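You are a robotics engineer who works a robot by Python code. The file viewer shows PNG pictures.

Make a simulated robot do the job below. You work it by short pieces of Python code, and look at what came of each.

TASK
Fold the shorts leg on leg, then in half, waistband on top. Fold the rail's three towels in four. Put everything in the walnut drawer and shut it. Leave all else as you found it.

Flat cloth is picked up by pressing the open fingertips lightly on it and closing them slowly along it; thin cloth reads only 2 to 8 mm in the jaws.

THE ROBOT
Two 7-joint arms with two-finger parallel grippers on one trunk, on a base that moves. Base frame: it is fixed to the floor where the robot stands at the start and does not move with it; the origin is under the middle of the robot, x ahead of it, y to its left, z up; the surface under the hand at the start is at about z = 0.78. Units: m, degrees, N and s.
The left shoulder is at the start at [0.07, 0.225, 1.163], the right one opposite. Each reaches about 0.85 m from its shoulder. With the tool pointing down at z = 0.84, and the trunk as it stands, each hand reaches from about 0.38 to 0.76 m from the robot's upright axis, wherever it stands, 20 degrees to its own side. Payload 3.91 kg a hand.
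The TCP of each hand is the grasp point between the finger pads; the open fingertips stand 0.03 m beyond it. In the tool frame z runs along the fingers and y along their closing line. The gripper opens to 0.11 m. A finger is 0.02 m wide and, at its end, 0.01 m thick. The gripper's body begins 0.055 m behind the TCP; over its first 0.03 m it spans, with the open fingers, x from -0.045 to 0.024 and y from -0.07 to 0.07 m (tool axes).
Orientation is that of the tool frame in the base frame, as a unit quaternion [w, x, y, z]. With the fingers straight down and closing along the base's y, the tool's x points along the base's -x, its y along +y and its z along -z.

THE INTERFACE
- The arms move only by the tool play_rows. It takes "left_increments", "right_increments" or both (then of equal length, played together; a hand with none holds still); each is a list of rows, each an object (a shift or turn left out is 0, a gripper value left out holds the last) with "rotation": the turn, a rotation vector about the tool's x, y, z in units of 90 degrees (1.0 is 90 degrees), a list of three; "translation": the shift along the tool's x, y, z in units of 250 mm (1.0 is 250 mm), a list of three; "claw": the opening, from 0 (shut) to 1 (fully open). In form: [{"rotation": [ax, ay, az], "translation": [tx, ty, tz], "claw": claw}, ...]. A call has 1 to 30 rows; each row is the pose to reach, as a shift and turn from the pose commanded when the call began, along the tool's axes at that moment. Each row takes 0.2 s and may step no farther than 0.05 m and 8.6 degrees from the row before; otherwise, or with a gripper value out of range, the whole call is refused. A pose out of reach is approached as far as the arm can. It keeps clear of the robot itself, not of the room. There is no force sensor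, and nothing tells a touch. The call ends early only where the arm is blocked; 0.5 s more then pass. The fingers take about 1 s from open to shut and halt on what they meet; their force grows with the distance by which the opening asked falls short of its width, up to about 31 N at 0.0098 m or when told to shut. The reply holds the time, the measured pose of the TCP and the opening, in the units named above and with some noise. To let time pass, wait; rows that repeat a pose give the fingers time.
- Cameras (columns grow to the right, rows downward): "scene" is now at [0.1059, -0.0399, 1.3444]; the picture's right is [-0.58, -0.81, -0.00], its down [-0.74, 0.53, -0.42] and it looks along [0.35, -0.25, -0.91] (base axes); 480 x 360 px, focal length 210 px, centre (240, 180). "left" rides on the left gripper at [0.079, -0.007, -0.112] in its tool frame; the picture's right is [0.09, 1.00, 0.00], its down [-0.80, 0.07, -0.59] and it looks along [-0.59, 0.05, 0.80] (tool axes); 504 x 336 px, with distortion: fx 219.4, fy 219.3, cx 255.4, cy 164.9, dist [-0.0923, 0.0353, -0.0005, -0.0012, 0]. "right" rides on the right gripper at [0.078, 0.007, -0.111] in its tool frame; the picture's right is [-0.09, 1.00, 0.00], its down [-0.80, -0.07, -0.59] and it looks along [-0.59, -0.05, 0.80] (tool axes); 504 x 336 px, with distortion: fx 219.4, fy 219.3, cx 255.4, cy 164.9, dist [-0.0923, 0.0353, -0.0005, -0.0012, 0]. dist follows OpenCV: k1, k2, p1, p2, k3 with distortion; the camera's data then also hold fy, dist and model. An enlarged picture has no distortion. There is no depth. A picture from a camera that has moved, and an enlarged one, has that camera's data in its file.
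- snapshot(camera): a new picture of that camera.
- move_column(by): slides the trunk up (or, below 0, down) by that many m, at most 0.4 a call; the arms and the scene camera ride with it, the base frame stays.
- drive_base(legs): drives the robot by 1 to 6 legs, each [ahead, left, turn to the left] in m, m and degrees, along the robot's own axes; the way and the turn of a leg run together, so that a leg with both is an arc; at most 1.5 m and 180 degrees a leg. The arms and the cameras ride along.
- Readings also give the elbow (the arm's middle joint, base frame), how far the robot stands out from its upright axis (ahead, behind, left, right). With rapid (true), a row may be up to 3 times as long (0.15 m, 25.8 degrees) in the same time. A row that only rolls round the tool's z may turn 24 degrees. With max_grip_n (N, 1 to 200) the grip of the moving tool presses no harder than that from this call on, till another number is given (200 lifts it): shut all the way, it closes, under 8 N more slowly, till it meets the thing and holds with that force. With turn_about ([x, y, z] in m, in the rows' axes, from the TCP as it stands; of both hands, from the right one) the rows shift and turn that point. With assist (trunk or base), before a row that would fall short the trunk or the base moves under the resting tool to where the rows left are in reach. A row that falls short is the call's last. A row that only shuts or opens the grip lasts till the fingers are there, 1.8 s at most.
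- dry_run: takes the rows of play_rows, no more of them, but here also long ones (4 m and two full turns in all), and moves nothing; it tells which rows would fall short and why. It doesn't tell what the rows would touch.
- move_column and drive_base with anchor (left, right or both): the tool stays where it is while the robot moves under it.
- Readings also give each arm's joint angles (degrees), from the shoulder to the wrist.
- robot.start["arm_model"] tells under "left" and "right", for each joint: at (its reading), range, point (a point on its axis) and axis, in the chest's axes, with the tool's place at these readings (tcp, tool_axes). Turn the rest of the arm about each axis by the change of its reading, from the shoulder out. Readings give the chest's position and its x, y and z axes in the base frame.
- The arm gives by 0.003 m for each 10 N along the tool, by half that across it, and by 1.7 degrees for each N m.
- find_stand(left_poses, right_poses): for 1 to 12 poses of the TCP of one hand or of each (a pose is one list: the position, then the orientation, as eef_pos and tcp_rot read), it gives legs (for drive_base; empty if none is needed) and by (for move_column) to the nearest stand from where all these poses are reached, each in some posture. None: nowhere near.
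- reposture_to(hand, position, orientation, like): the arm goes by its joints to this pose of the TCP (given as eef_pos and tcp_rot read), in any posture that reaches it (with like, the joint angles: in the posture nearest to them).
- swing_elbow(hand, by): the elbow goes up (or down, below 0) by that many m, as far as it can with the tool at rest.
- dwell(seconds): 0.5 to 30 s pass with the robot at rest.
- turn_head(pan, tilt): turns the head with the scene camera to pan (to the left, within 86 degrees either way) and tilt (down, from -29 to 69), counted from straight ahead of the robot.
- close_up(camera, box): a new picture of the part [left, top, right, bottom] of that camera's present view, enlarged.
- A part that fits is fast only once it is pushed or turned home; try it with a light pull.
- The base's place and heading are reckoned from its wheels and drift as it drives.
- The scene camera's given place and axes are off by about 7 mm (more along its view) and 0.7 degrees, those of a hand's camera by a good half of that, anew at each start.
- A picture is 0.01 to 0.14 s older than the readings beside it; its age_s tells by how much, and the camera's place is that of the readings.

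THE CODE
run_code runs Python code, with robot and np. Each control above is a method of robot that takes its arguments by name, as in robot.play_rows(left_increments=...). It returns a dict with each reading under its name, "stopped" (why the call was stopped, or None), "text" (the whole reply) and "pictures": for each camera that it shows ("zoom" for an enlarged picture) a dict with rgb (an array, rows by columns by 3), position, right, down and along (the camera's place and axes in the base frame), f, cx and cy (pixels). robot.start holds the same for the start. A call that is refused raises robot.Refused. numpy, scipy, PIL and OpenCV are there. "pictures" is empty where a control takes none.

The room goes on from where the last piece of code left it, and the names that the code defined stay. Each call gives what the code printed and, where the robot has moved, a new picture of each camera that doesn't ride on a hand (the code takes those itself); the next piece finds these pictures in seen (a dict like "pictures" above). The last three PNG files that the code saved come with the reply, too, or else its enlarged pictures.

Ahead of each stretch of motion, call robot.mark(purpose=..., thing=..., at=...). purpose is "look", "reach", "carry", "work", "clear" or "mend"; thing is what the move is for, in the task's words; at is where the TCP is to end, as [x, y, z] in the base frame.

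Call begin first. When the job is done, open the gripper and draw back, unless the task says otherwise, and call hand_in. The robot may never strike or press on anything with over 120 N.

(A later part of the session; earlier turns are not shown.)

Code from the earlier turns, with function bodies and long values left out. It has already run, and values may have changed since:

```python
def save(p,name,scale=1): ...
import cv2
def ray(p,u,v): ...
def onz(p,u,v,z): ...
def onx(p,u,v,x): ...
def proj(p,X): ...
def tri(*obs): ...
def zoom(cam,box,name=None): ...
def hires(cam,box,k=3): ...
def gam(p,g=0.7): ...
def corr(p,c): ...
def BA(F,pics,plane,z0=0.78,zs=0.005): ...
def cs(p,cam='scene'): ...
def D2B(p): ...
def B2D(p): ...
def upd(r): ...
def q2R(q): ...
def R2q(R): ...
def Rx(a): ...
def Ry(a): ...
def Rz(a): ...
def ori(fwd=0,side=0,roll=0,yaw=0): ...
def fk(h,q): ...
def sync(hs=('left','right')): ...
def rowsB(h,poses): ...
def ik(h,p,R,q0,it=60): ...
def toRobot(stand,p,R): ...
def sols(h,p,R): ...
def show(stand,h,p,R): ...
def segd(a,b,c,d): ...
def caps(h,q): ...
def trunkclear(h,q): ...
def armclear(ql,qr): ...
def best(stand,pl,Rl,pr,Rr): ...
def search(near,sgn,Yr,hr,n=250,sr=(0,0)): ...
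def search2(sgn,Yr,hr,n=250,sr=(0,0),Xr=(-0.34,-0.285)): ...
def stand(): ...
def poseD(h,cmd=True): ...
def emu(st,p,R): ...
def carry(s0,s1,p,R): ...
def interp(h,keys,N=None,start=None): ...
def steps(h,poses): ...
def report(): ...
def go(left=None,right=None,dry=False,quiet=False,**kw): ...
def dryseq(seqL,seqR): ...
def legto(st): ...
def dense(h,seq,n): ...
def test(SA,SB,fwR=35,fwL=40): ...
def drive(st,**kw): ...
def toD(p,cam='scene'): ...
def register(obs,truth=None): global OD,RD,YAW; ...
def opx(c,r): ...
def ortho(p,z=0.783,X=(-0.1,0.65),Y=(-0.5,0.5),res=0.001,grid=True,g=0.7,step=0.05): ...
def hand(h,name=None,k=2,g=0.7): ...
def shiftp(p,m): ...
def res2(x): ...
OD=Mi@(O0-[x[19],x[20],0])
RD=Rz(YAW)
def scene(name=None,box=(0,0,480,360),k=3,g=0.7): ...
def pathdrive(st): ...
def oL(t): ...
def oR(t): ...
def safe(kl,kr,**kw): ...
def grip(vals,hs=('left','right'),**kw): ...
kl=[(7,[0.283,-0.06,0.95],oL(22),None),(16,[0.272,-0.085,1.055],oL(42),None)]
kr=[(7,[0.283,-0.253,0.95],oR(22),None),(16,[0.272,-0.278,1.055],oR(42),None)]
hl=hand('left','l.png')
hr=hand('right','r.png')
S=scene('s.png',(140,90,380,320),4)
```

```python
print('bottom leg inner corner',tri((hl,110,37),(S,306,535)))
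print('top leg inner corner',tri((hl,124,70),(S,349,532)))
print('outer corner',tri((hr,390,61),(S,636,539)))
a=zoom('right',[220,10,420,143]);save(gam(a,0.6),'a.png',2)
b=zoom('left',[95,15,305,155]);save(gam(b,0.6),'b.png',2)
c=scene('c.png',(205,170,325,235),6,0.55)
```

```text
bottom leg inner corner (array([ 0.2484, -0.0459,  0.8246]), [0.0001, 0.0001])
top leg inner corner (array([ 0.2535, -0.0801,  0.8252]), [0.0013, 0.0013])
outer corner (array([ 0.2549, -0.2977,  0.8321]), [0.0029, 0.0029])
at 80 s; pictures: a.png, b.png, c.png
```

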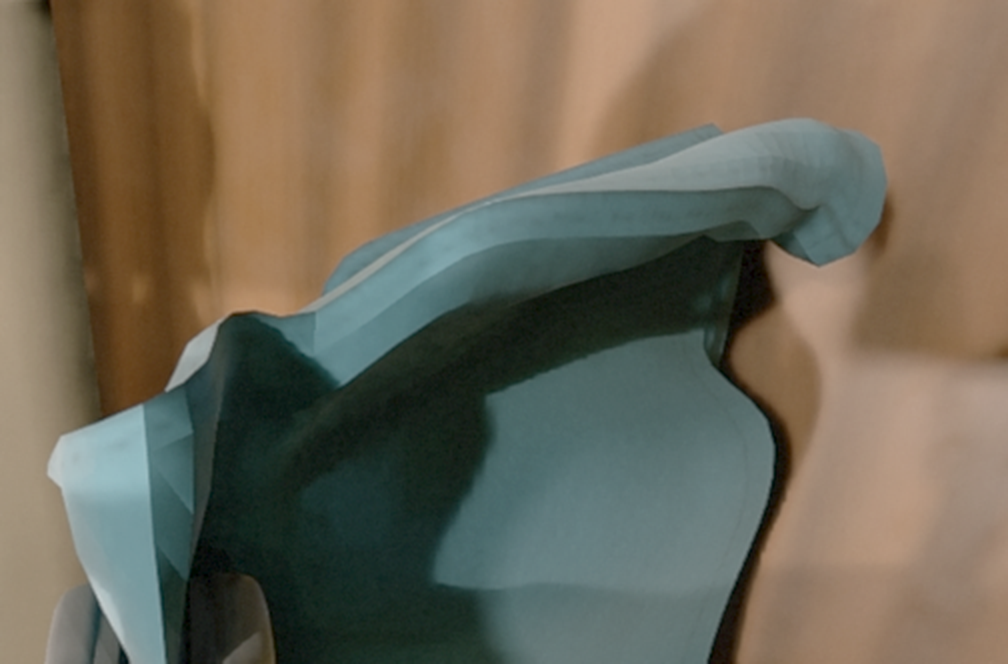

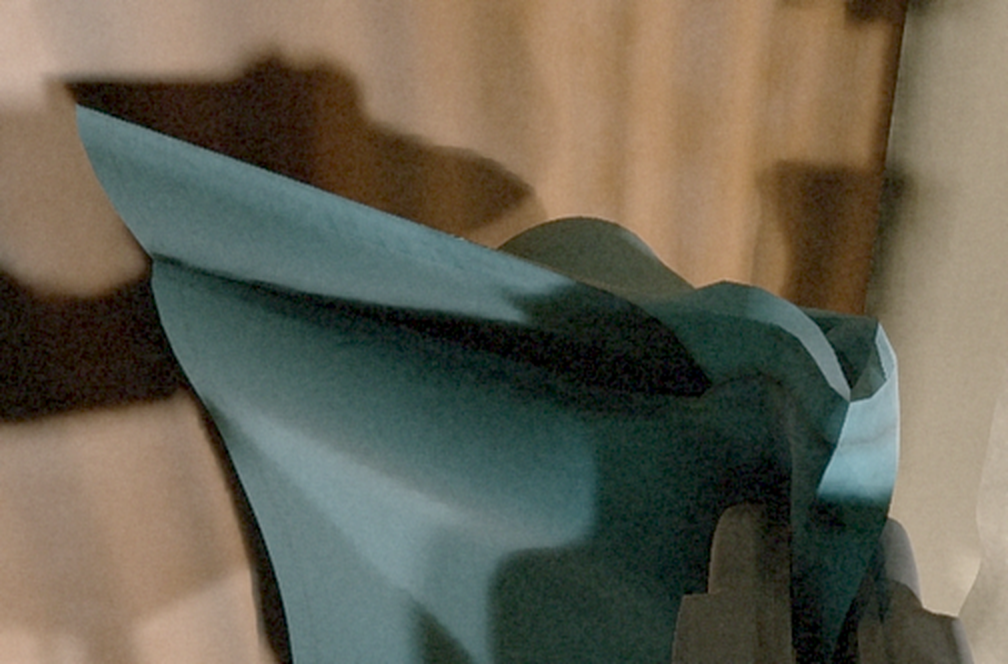

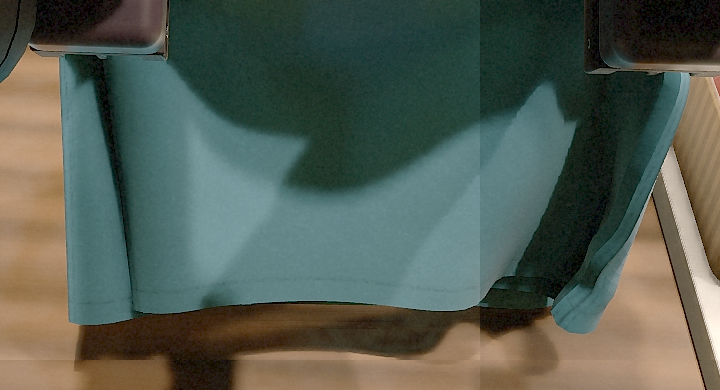

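```python
kl=[(7,[0.272,-0.13,1.03],oL(42),None)]
kr=[(7,[0.278,-0.324,1.03],ori(fwd=42,roll=90,yaw=22),None)]
safe(kl,kr)
hr=hand('right','r.png');S=scene('s.png',(200,120,380,290),5,0.6)
```

```text
{'left': (0.01, 0.0), 'right': (0.01, 3.1)} 7
every row is in reach
t 82.1 stand [-0.296 -0.14   0.092] chest z 1.1624 stopped None
  left at [ 0.2708 -0.1286  1.0307] off mm [-1.2  1.4  0.7] deg 0.2 open 0.0065 q [35.7, -2.8, -29.3, 107.3, -22.7, -104.1, -39.2] elbow [-0.04  0.06  0.93]
  right at [ 0.2772 -0.3237  1.031 ] off mm [-0.8  0.3  1. ] deg 0.4 open 0.0075 q [121.1, 58.4, -113.6, 115.0, -51.4, -8.7, 34.3] elbow [-0.07 -0.61  1.25]
at 83 s; pictures: scene, r.png, s.png
```

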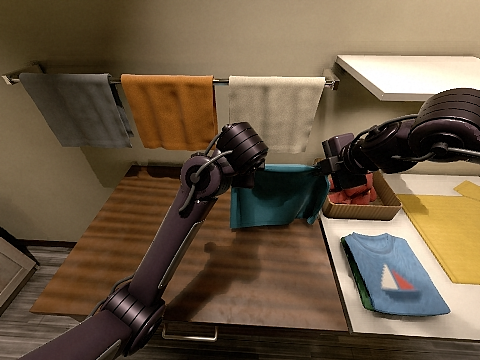

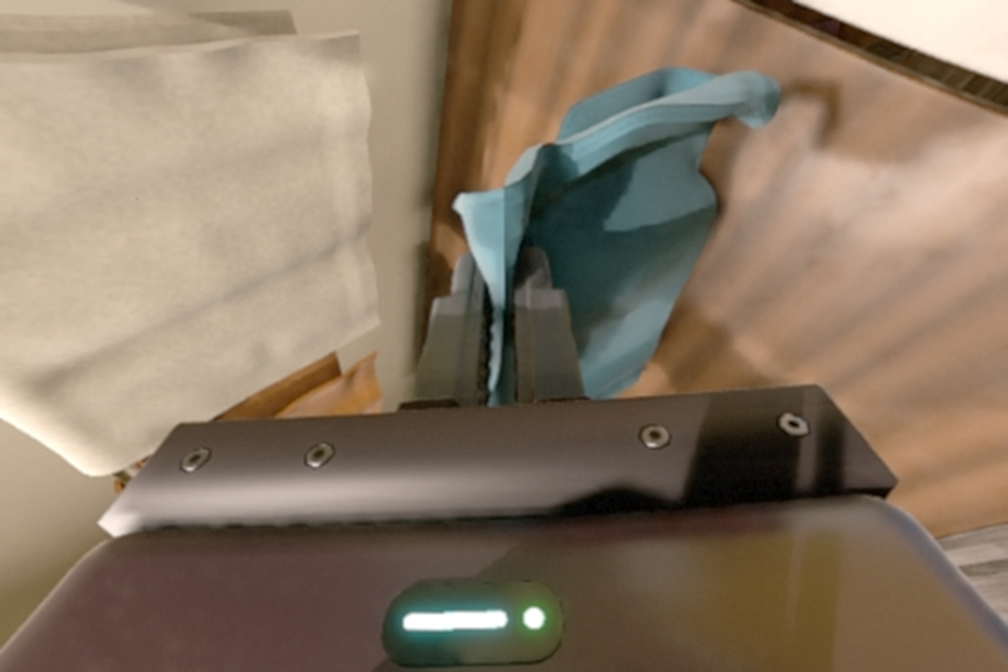

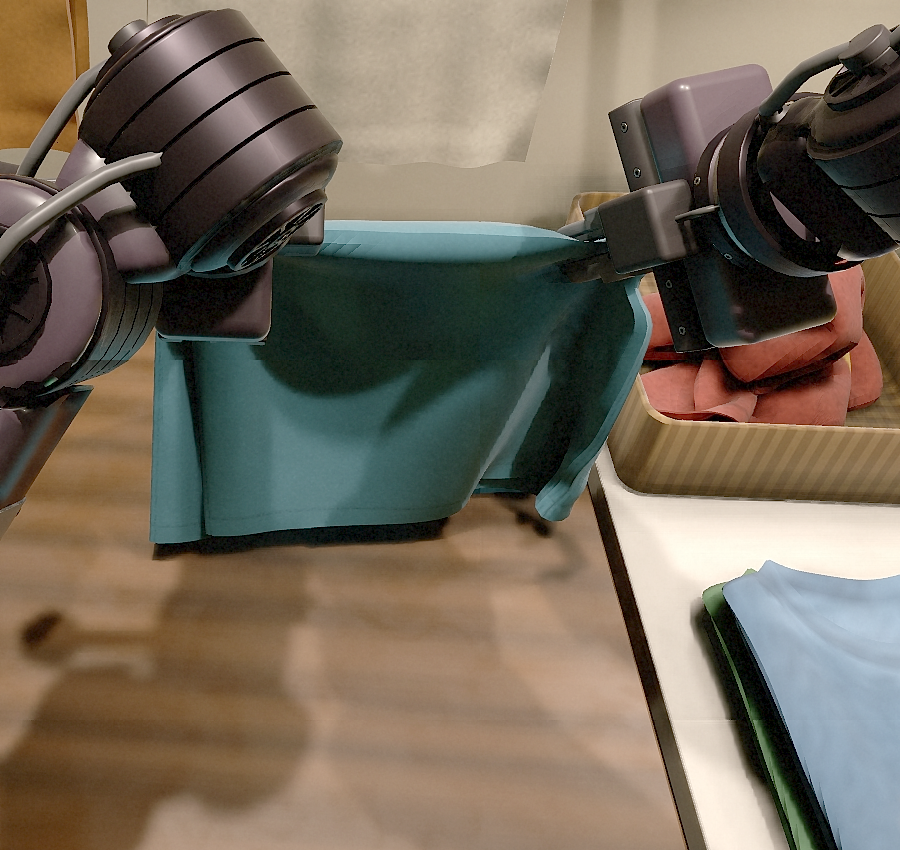

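```python
kl=[(4,[0.255,-0.118,0.998],oL(42),None),(12,[0.185,-0.08,0.94],oL(42),None)]
kr=[(4,[0.26,-0.312,0.998],ori(fwd=42,roll=90,yaw=18),None),(12,[0.185,-0.274,0.94],ori(fwd=42,roll=90,yaw=4),None)]
safe(kl,kr)
hr=hand('right','r.png');hl=hand('left','l.png');S=scene('s.png',(180,150,360,300),5,0.6)
```

```text
{'left': (0.015, 0.0), 'right': (0.016, 1.8)} 12
every row is in reach
t 85.9 stand [-0.296 -0.14   0.092] chest z 1.1627 stopped None
  left at [ 0.1842 -0.0781  0.9408] off mm [-0.8  1.9  0.8] deg 0.2 open 0.0065 q [15.5, 14.6, -33.0, 126.7, -23.6, -97.3, -31.3] elbow [-0.13  0.15  0.88]
  right at [ 0.184  -0.2729  0.941 ] off mm [-1.   1.1  1. ] deg 0.2 open 0.0075 q [113.9, 43.2, -117.3, 131.0, -63.5, -35.3, 79.1] elbow [-0.01 -0.56  1.25]
at 86 s; pictures: scene, r.png, l.png, s.png
```

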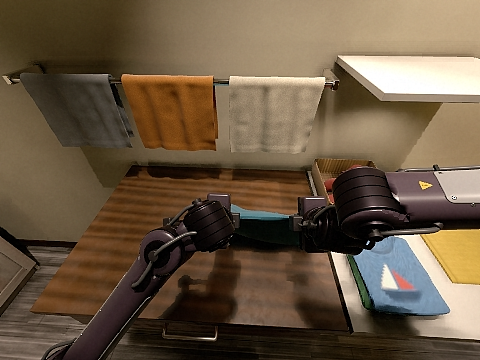

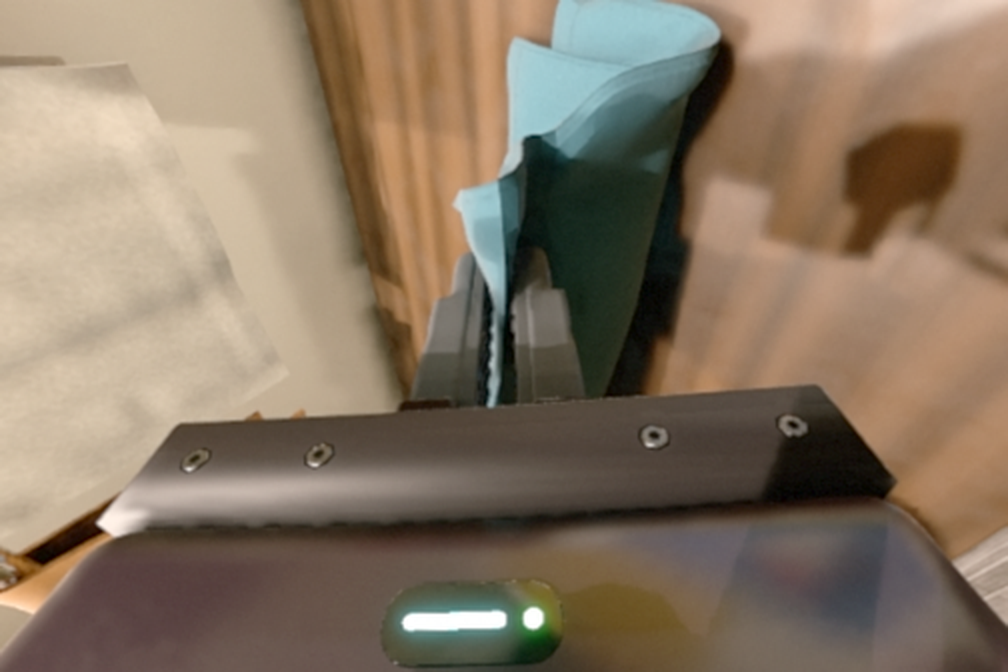

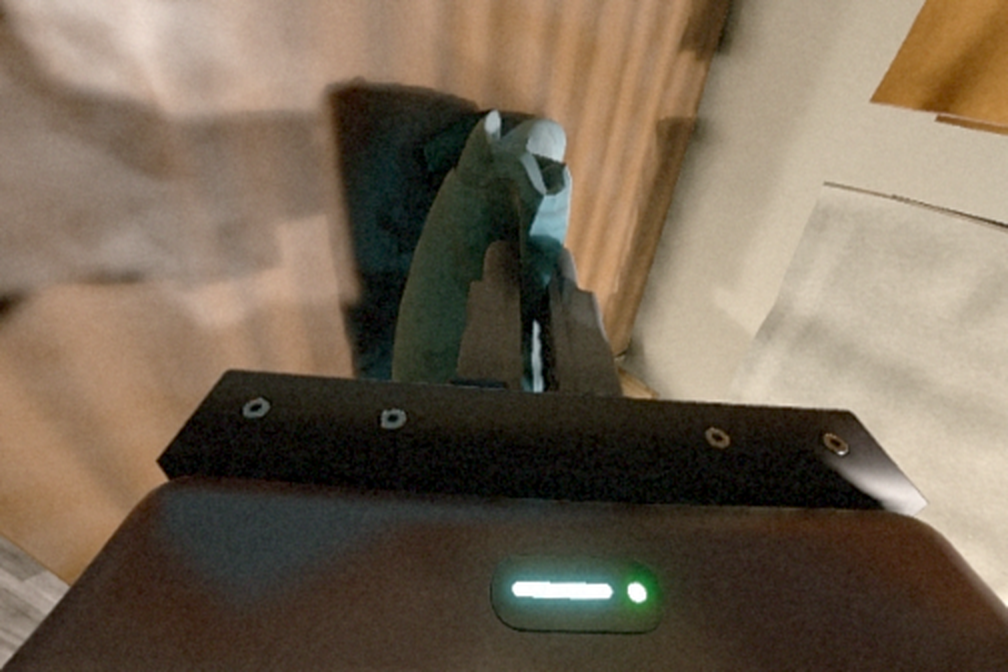

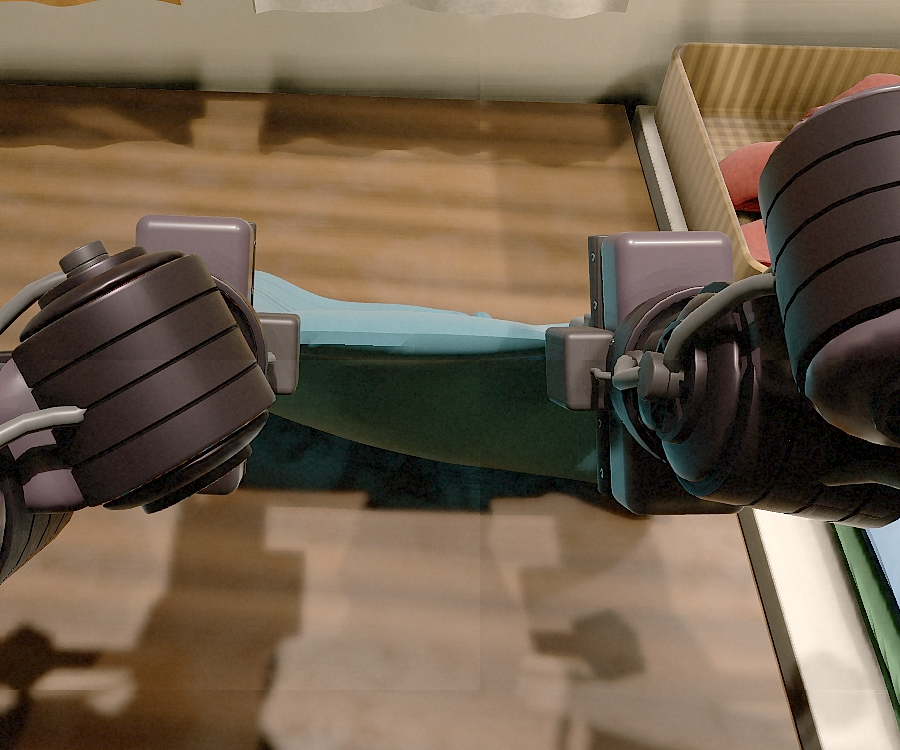

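```python
b=zoom('left',[140,30,320,150]);save(gam(b,0.4),'b.png',2)
c=scene('c.png',(215,200,315,260),6,0.35)
a=zoom('right',[220,0,400,120]);save(gam(a,0.6),'a.png',2)
```

```text
at 86 s; pictures: b.png, c.png, a.png
```

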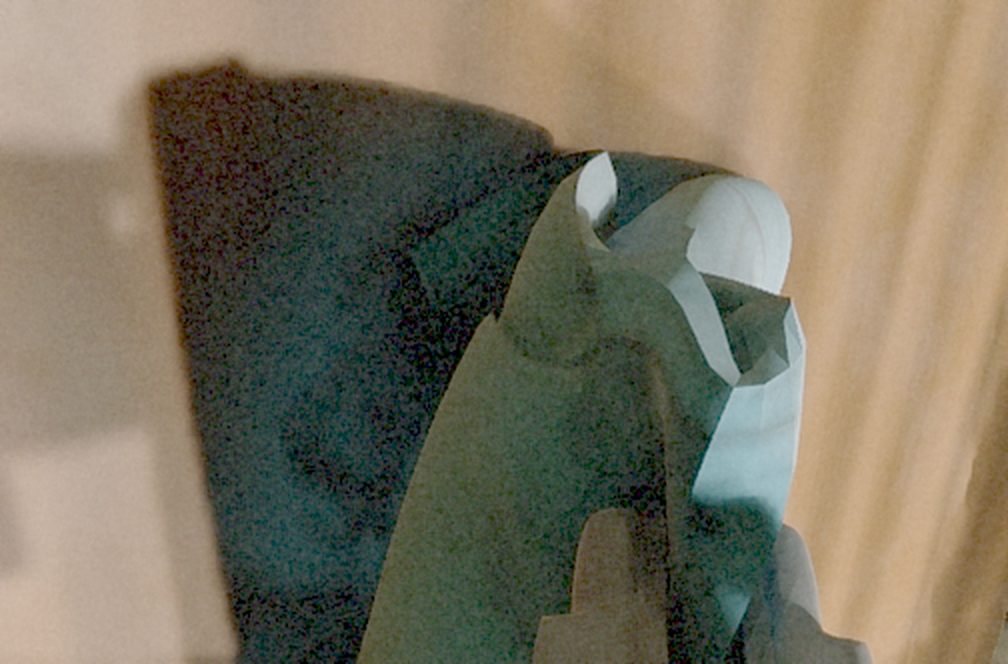

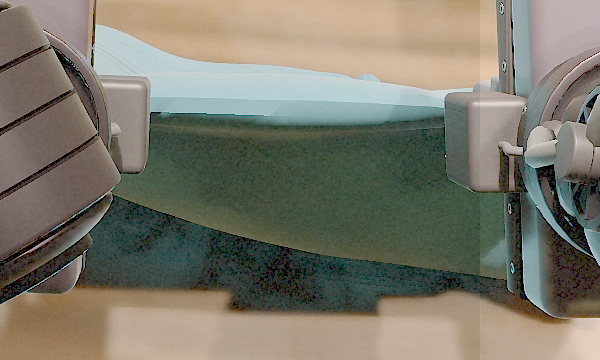

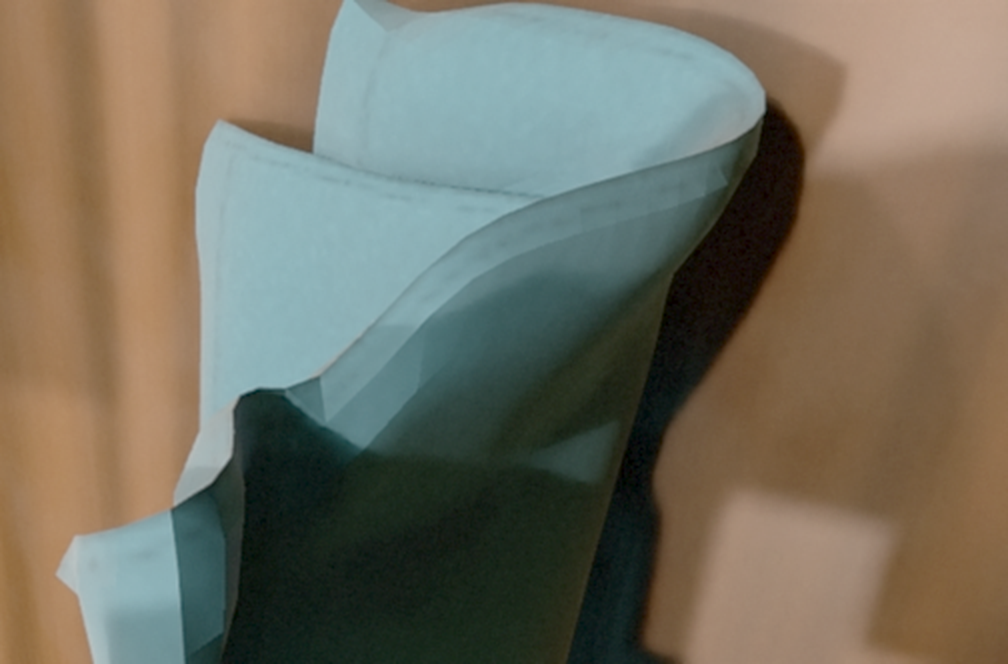

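```python
bb=toD(b,'left');aa=toD(a,'right')
for uv in[(410,245),(550,170),(430,305),(780,200),(150,80)]: print(uv,onz(bb,uv[0]/2,uv[1]/2,0.785))
for uv in[(220,122),(345,0),(765,100)]: print(uv,onz(aa,uv[0]/2,uv[1]/2,0.787))
print(bb['position'])
im=cv2.GaussianBlur(b['rgb'].astype(float),(0,0),2.5)[:,:330];im=np.clip(im/25,0,1)**0.8*255
save(im.astype(np.uint8),'b.png',3)
```

```text
(410, 245) [ 0.2444 -0.0701  0.785 ]
(550, 170) [ 0.2823 -0.0573  0.785 ]
(430, 305) [ 0.2491 -0.0834  0.785 ]
(780, 200) [ 0.363  -0.0696  0.785 ]
(150, 80) [ 0.1928 -0.0377  0.785 ]
(220, 122) [ 0.3102 -0.3325  0.787 ]
(345, 0) [ 0.2768 -0.3531  0.787 ]
(765, 100) [ 0.1913 -0.3383  0.787 ]
[ 0.1023 -0.0026  1.0141]
at 86 s; pictures: b.png
```

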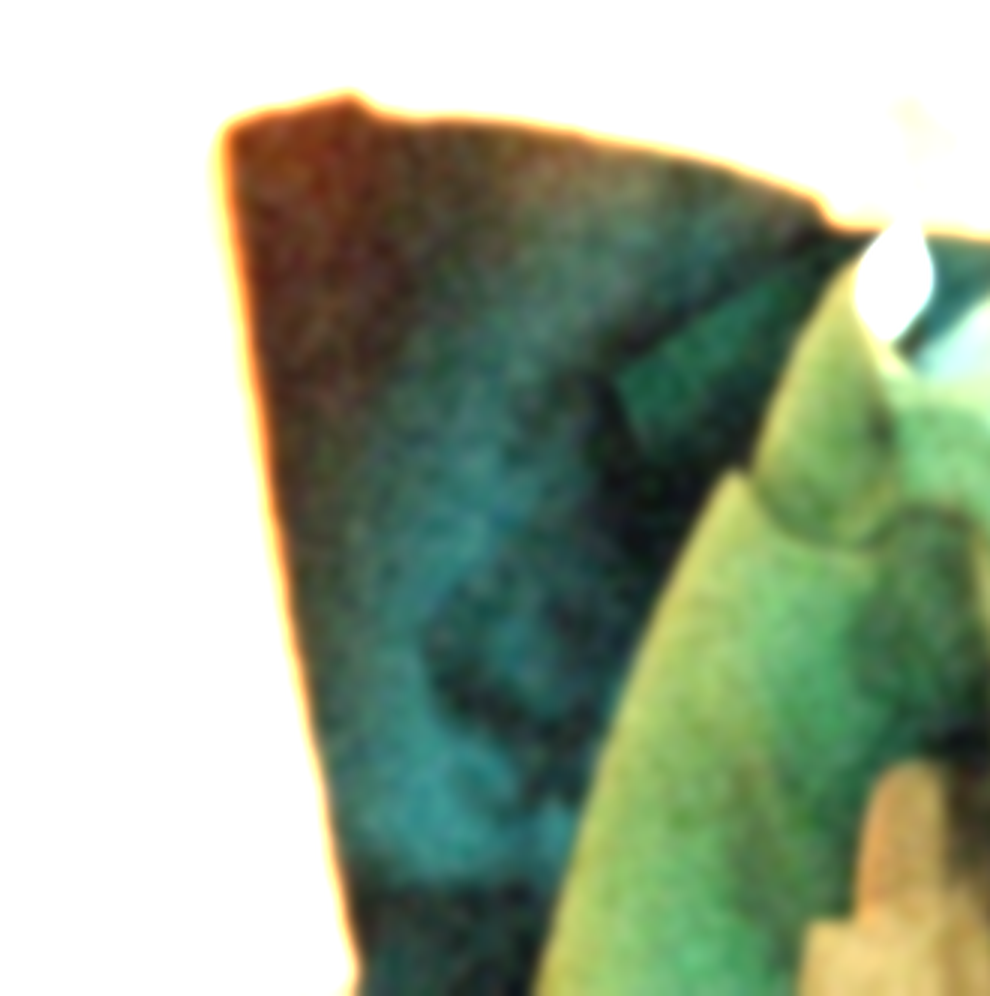

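```python
s0=stand()
for X,Y in[(-0.43,-0.14),(-0.445,-0.14),(-0.46,-0.14)]:
    SD=(X,Y,0)
    for t in(50,58):
        sL=[];sR=[]
        for x,z,t_ in[(0.0,0.87,46),(-0.012,0.822,t),(-0.075,0.84,t)]:
            sL.append(emu(SD,[x,-0.085,z],oL(t_)));sR.append(emu(SD,[x,-0.279,z],oR(t_)))
        print(SD,t,end=' ');dryseq(dense('left',sL,[5,5,5]),dense('right',sR,[5,5,5]))
```

```text
(-0.43, -0.14, 0) 50 every row is in reach
(-0.43, -0.14, 0) 58 every row is in reach
(-0.445, -0.14, 0) 50 every row is in reach
(-0.445, -0.14, 0) 58 every row is in reach
(-0.46, -0.14, 0) 50 every row is in reach
(-0.46, -0.14, 0) 58 every row is in reach
at 86 s; pictures: scene
```

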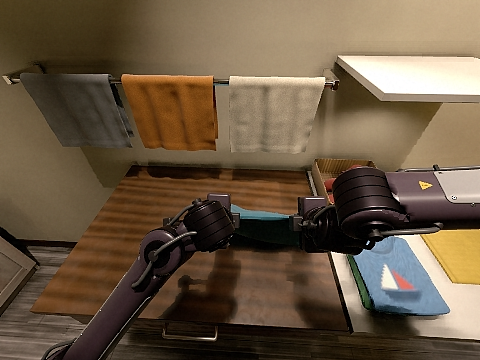

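```python
robot.mark(purpose='work',thing='shorts: lay the half fold down, waistband on top',at=[float(x) for x in D2B([-0.012,-0.085,0.822])])
drive((-0.425,-0.145,0))
hr=hand('right','r.png');hl=hand('left','l.png',g=0.55);S=scene('s.png',(100,120,400,330),4,0.6)
```

```text
t 88.1 stand [-0.428 -0.144  0.292] chest z 1.1627 stopped None
  left at [ 0.0519 -0.0841  0.9404] off mm [0. 0. 0.] deg 0.0 open 0.0065 q [15.5, 14.6, -33.1, 126.7, -23.6, -97.3, -31.2] elbow [-0.26  0.15  0.88]
  right at [ 0.0524 -0.2785  0.9411] off mm [0. 0. 0.] deg 0.0 open 0.0075 q [113.9, 43.2, -117.3, 131.0, -63.5, -35.5, 78.9] elbow [-0.14 -0.56  1.25]
at 88 s; pictures: scene, r.png, l.png, s.png
```

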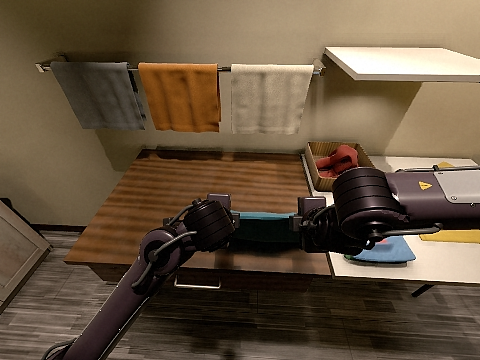

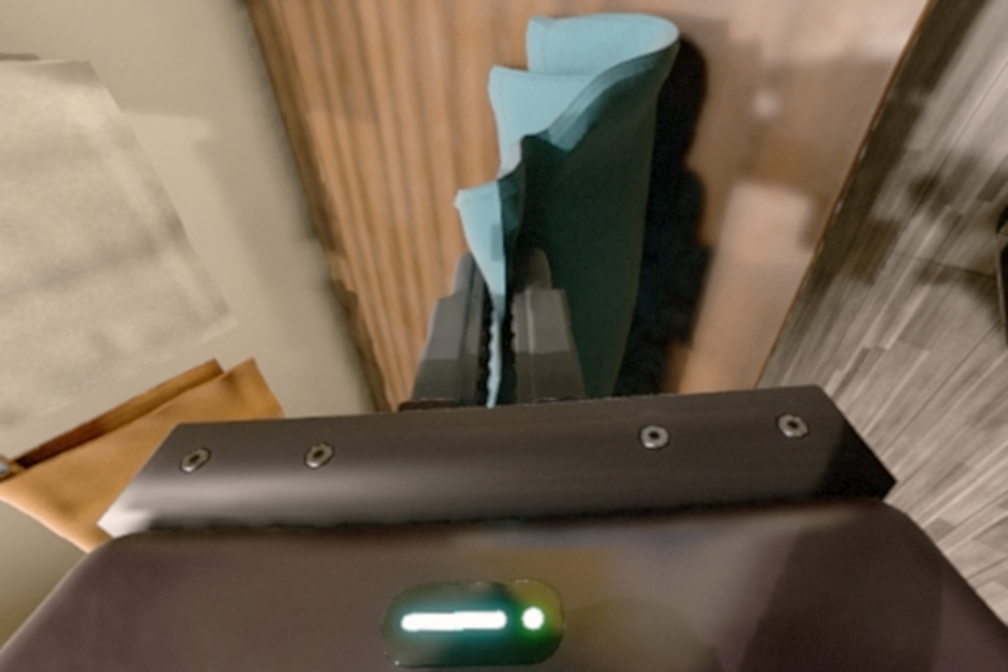

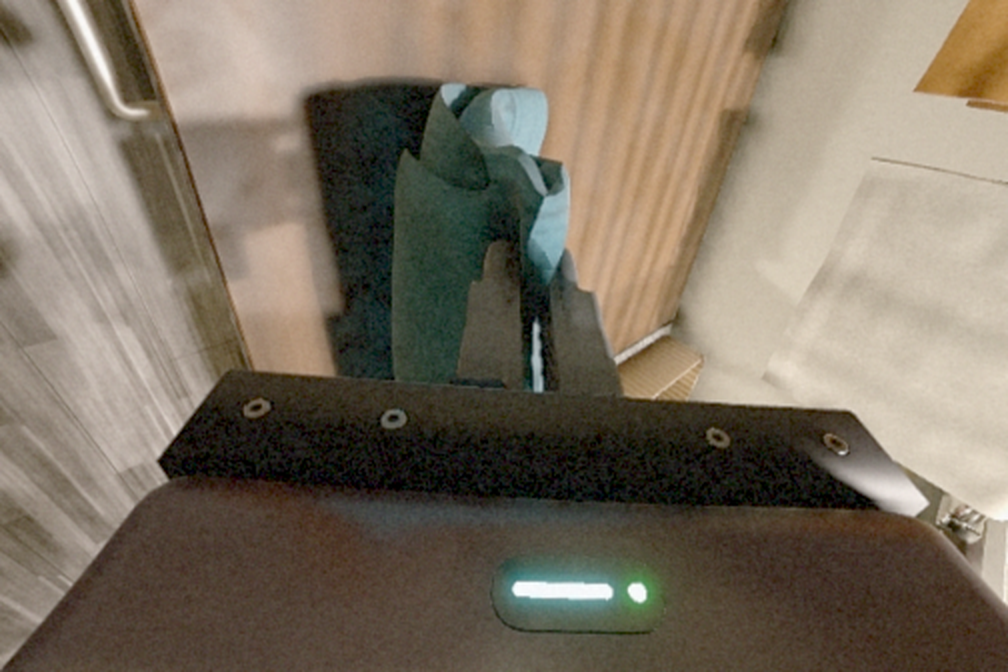

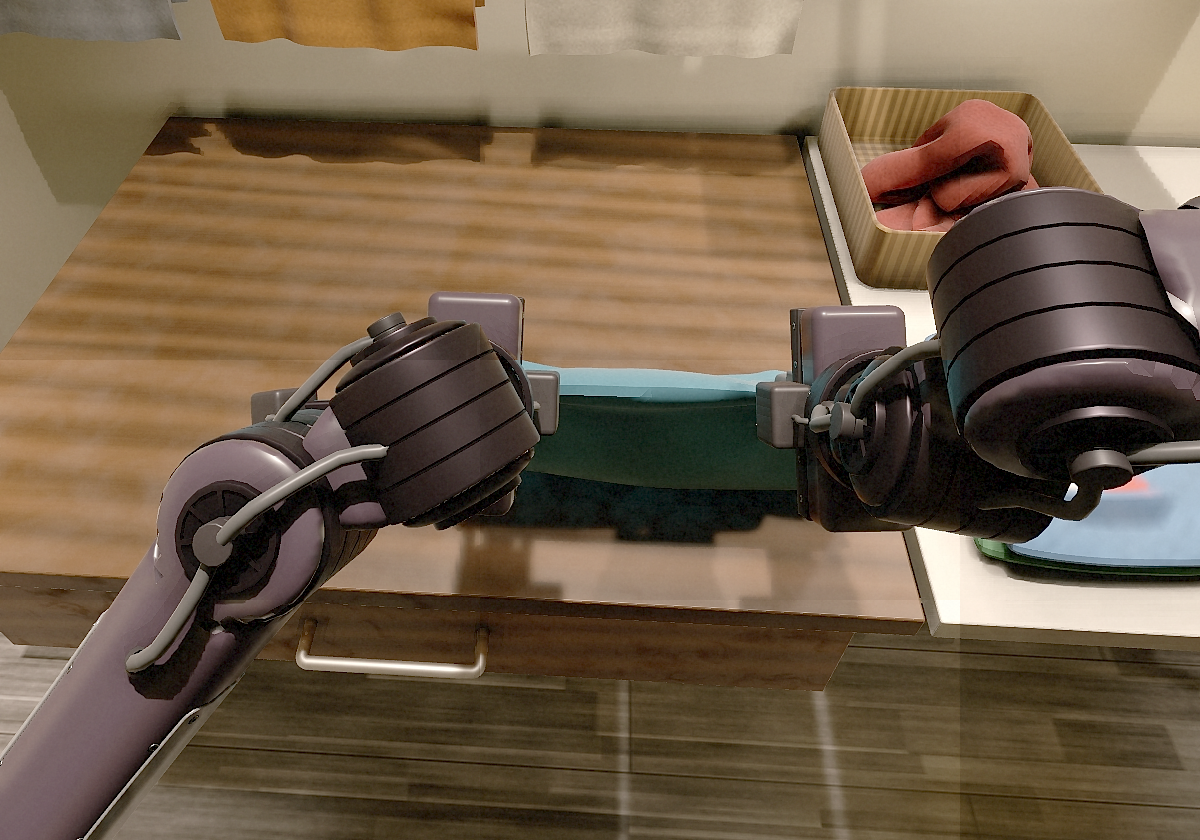

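```python
for uv in[(492,68),(530,18),(678,40)]: print('R',onz(hr,uv[0]/2,uv[1]/2,0.787))
for uv in[(545,100),(445,85)]: print('L',onz(hl,uv[0]/2,uv[1]/2,0.80))
print('edge',onz(hr,936/2,0,0.78),onz(hr,760/2,380/2,0.78),onz(hl,128/2,0,0.78),onz(hl,245/2,365/2,0.78))
b=zoom('left',[140,30,320,150]);im=cv2.GaussianBlur(b['rgb'].astype(float),(0,0),1.5);im=np.clip(im/60,0,1)**0.6*255
save(im.astype(np.uint8),'b.png',2)
```

```text
R [ 0.2007 -0.3199  0.787 ]
R [ 0.1687 -0.3476  0.787 ]
R [ 0.0791 -0.3405  0.787 ]
L [ 0.1941 -0.0519  0.8   ]
L [ 0.1172 -0.0418  0.8   ]
edge [-0.0087 -0.3547  0.78  ] [-0.0081 -0.1671  0.78  ] [-0.0064 -0.0138  0.78  ] [-0.0106 -0.1863  0.78  ]
at 88 s; pictures: b.png
```

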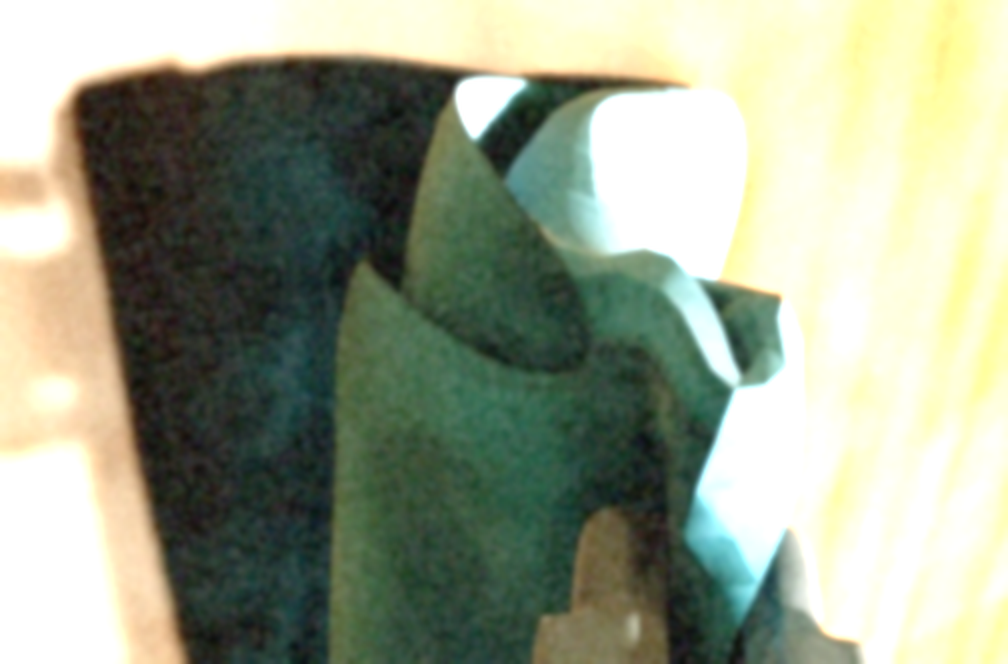

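```python
OD=OD+RD@np.array([-0.008,0,0])
kl=[(6,[0.012,-0.085,0.875],oL(48),None),(13,[-0.02,-0.085,0.815],oL(58),None)]
kr=[(6,[0.012,-0.279,0.875],oR(48),None),(13,[-0.02,-0.279,0.815],oR(58),None)]
safe(kl,kr)
hr=hand('right','r.png');hl=hand('left','l.png',g=0.55);S=scene('s.png',(160,170,380,330),5,0.6)
```

```text
{'left': (0.016, 1.4), 'right': (0.016, 1.4)} 13
every row is in reach
t 91.3 stand [-0.42  -0.144  0.292] chest z 1.1634 stopped None
  left at [-0.0209 -0.0865  0.818 ] off mm [-0.9 -1.5  3. ] deg 0.5 open 0.0065 q [73.2, 30.3, -119.3, 125.3, -28.9, -92.0, 54.0] elbow [-0.1   0.22  1.08]
  right at [-0.0206 -0.2791  0.816 ] off mm [-0.6 -0.1  1. ] deg 0.3 open 0.0073 q [75.3, 34.1, -119.4, 127.5, -77.8, -90.4, 101.7] elbow [-0.1  -0.52  1.09]
at 91 s; pictures: scene, r.png, l.png, s.png
```

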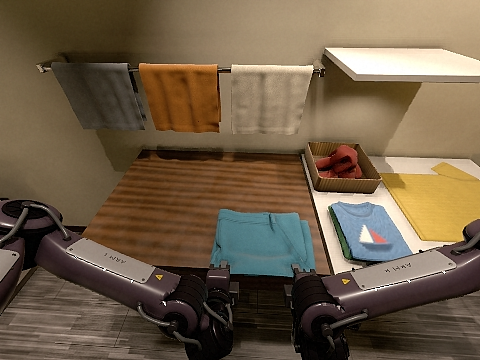

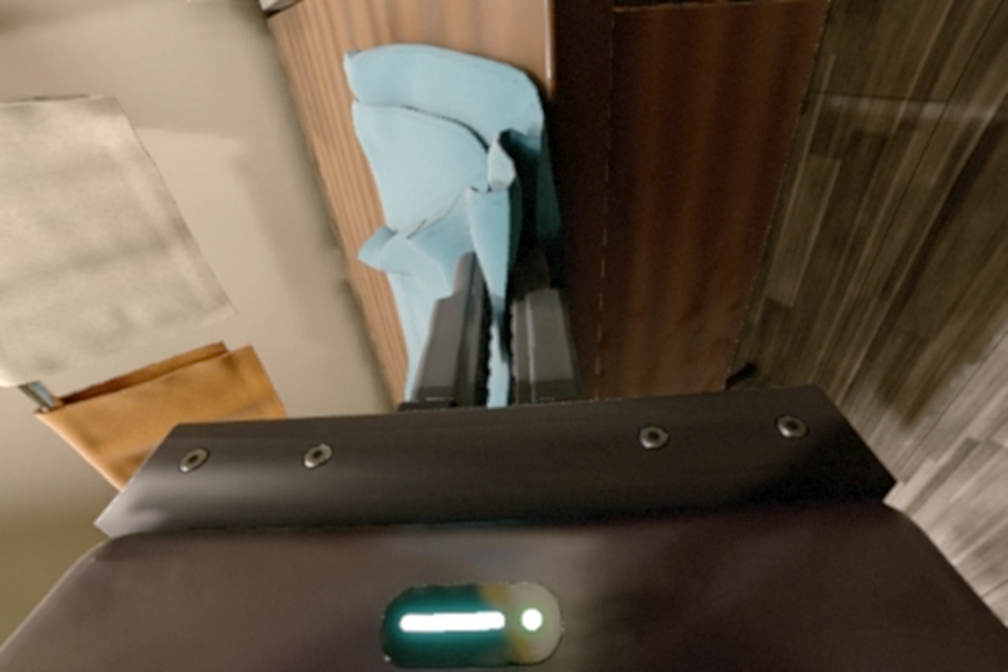

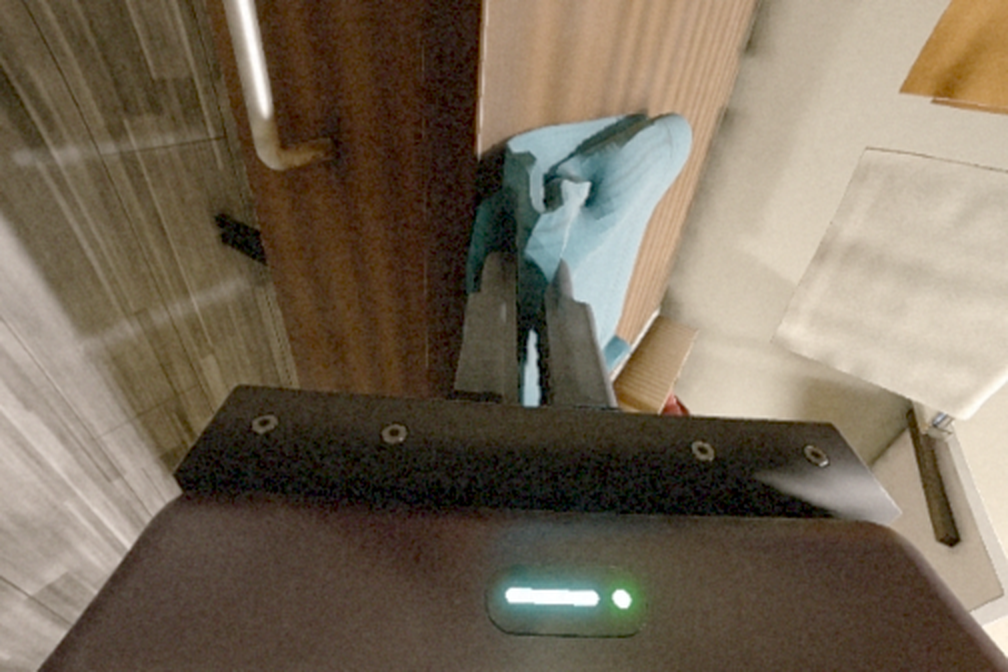

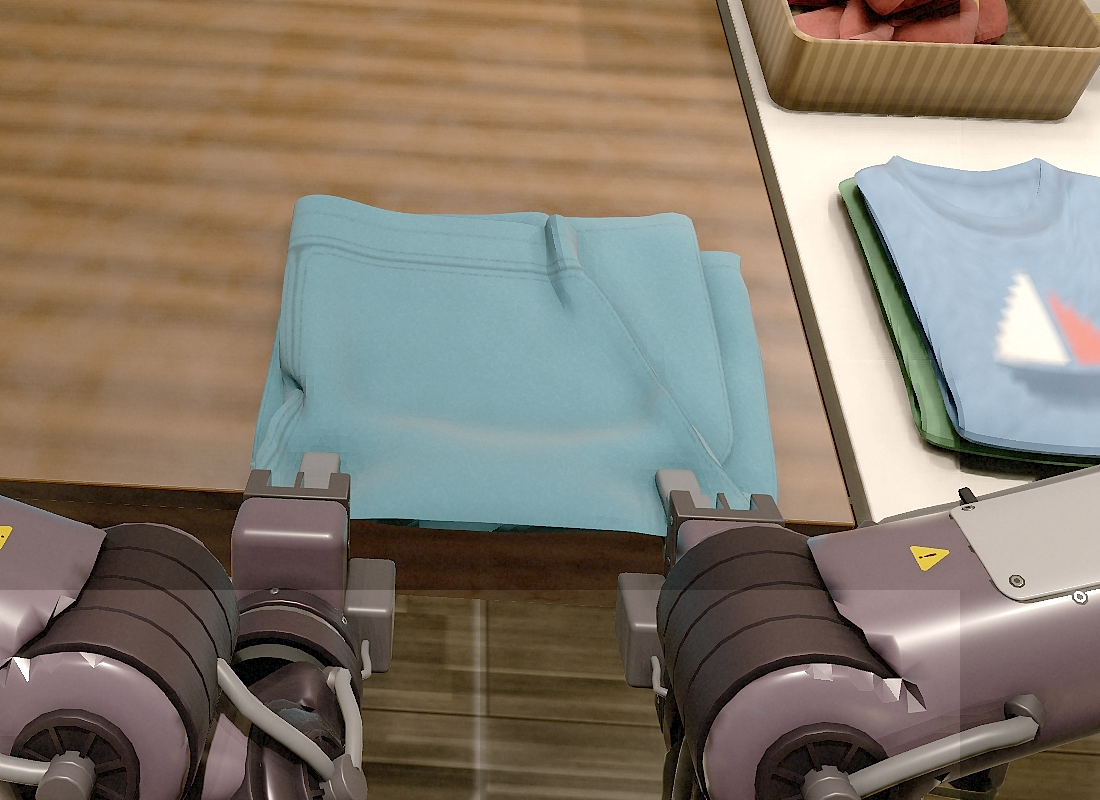

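```python
kl=[(5,[-0.048,-0.085,0.812],oL(64),None)]
kr=[(5,[-0.048,-0.279,0.812],oR(64),None)]
safe(kl,kr)
hr=hand('right','r.png',g=0.55);hl=hand('left','l.png',g=0.55);S=scene('s.png',(160,170,380,330),5,0.6)
```

```text
{'left': (0.007, 1.2), 'right': (0.007, 1.2)} 5
every row is in reach
t 93.4 stand [-0.42  -0.144  0.292] chest z 1.1631 stopped None
  left at [-0.0482 -0.0852  0.8123] off mm [-0.2 -0.2  0.3] deg 0.1 open 0.0065 q [74.6, 23.3, -127.9, 125.4, -28.8, -101.8, 62.6] elbow [-0.08  0.19  1.08]
  right at [-0.0477 -0.2796  0.8115] off mm [ 0.3 -0.6 -0.5] deg 0.2 open 0.0073 q [69.7, 35.4, -122.2, 128.6, -68.3, -103.9, 94.2] elbow [-0.11 -0.53  1.06]
at 93 s; pictures: scene, r.png, l.png, s.png
```

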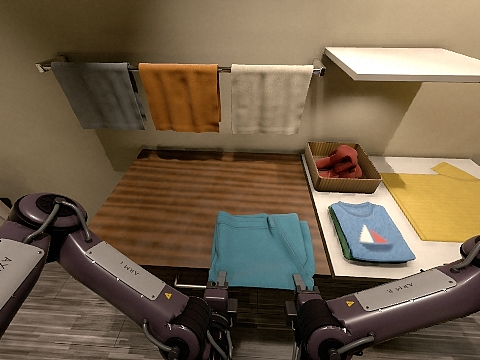

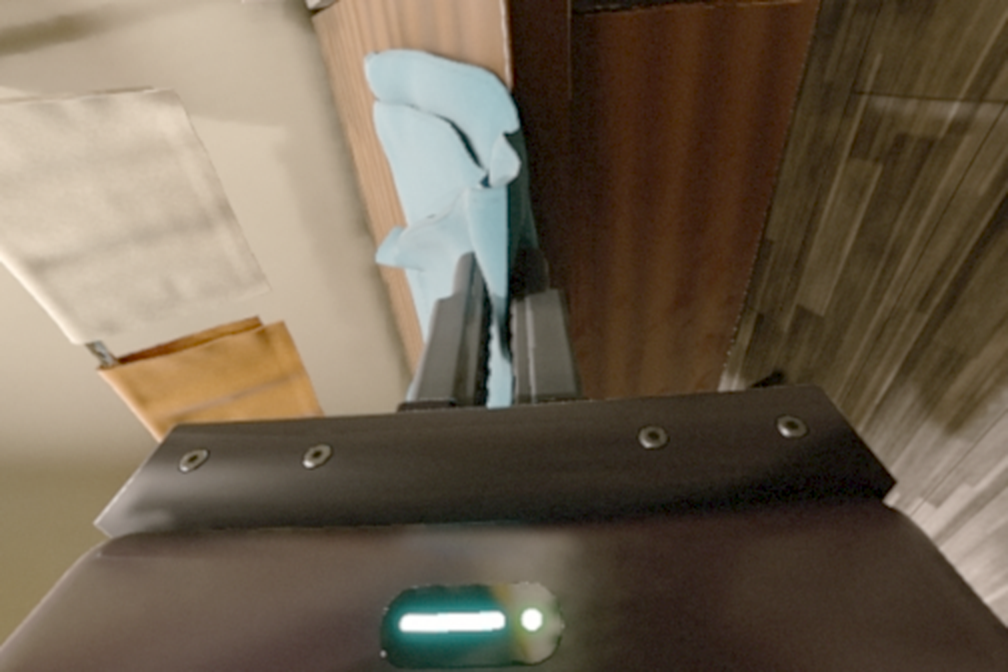

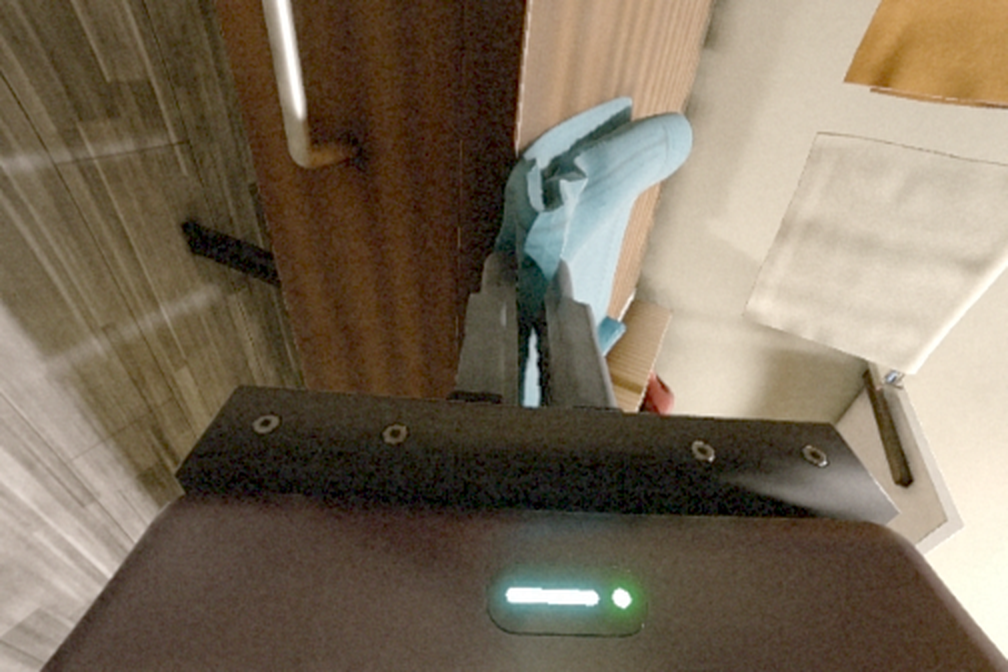

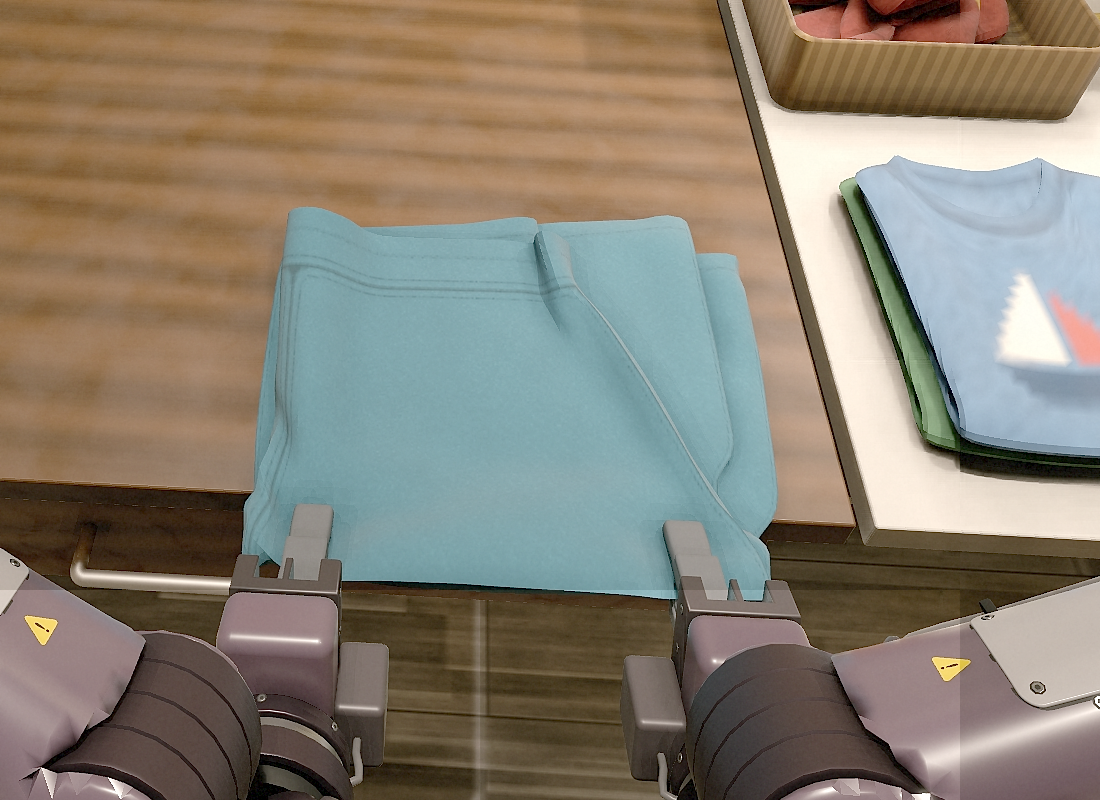

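```python
kl=[(3,[-0.04,-0.085,0.808],oL(70),None),(8,[-0.017,-0.085,0.807],oL(74),None)]
kr=[(3,[-0.04,-0.279,0.808],oR(70),None),(8,[-0.017,-0.279,0.807],oR(74),None)]
safe(kl,kr)
hr=hand('right','r.png',g=0.55);hl=hand('left','l.png',g=0.55);S=scene('s.png',(160,170,380,330),5,0.6)
```

```text
{'left': (0.006, 2.0), 'right': (0.006, 2.0)} 8
every row is in reach
t 95.3 stand [-0.42  -0.144  0.292] chest z 1.1631 stopped None
  left at [-0.0179 -0.0855  0.8075] off mm [-0.9 -0.5  0.5] deg 0.1 open 0.0065 q [78.3, 15.1, -135.1, 117.7, -29.8, -105.8, 72.2] elbow [-0.07  0.14  1.09]
  right at [-0.0168 -0.279   0.8069] off mm [ 0.2 -0.  -0.1] deg 0.4 open 0.007 q [70.9, 29.4, -127.3, 119.7, -68.7, -111.2, 101.4] elbow [-0.1  -0.5   1.06]
at 95 s; pictures: scene, r.png, l.png, s.png
```

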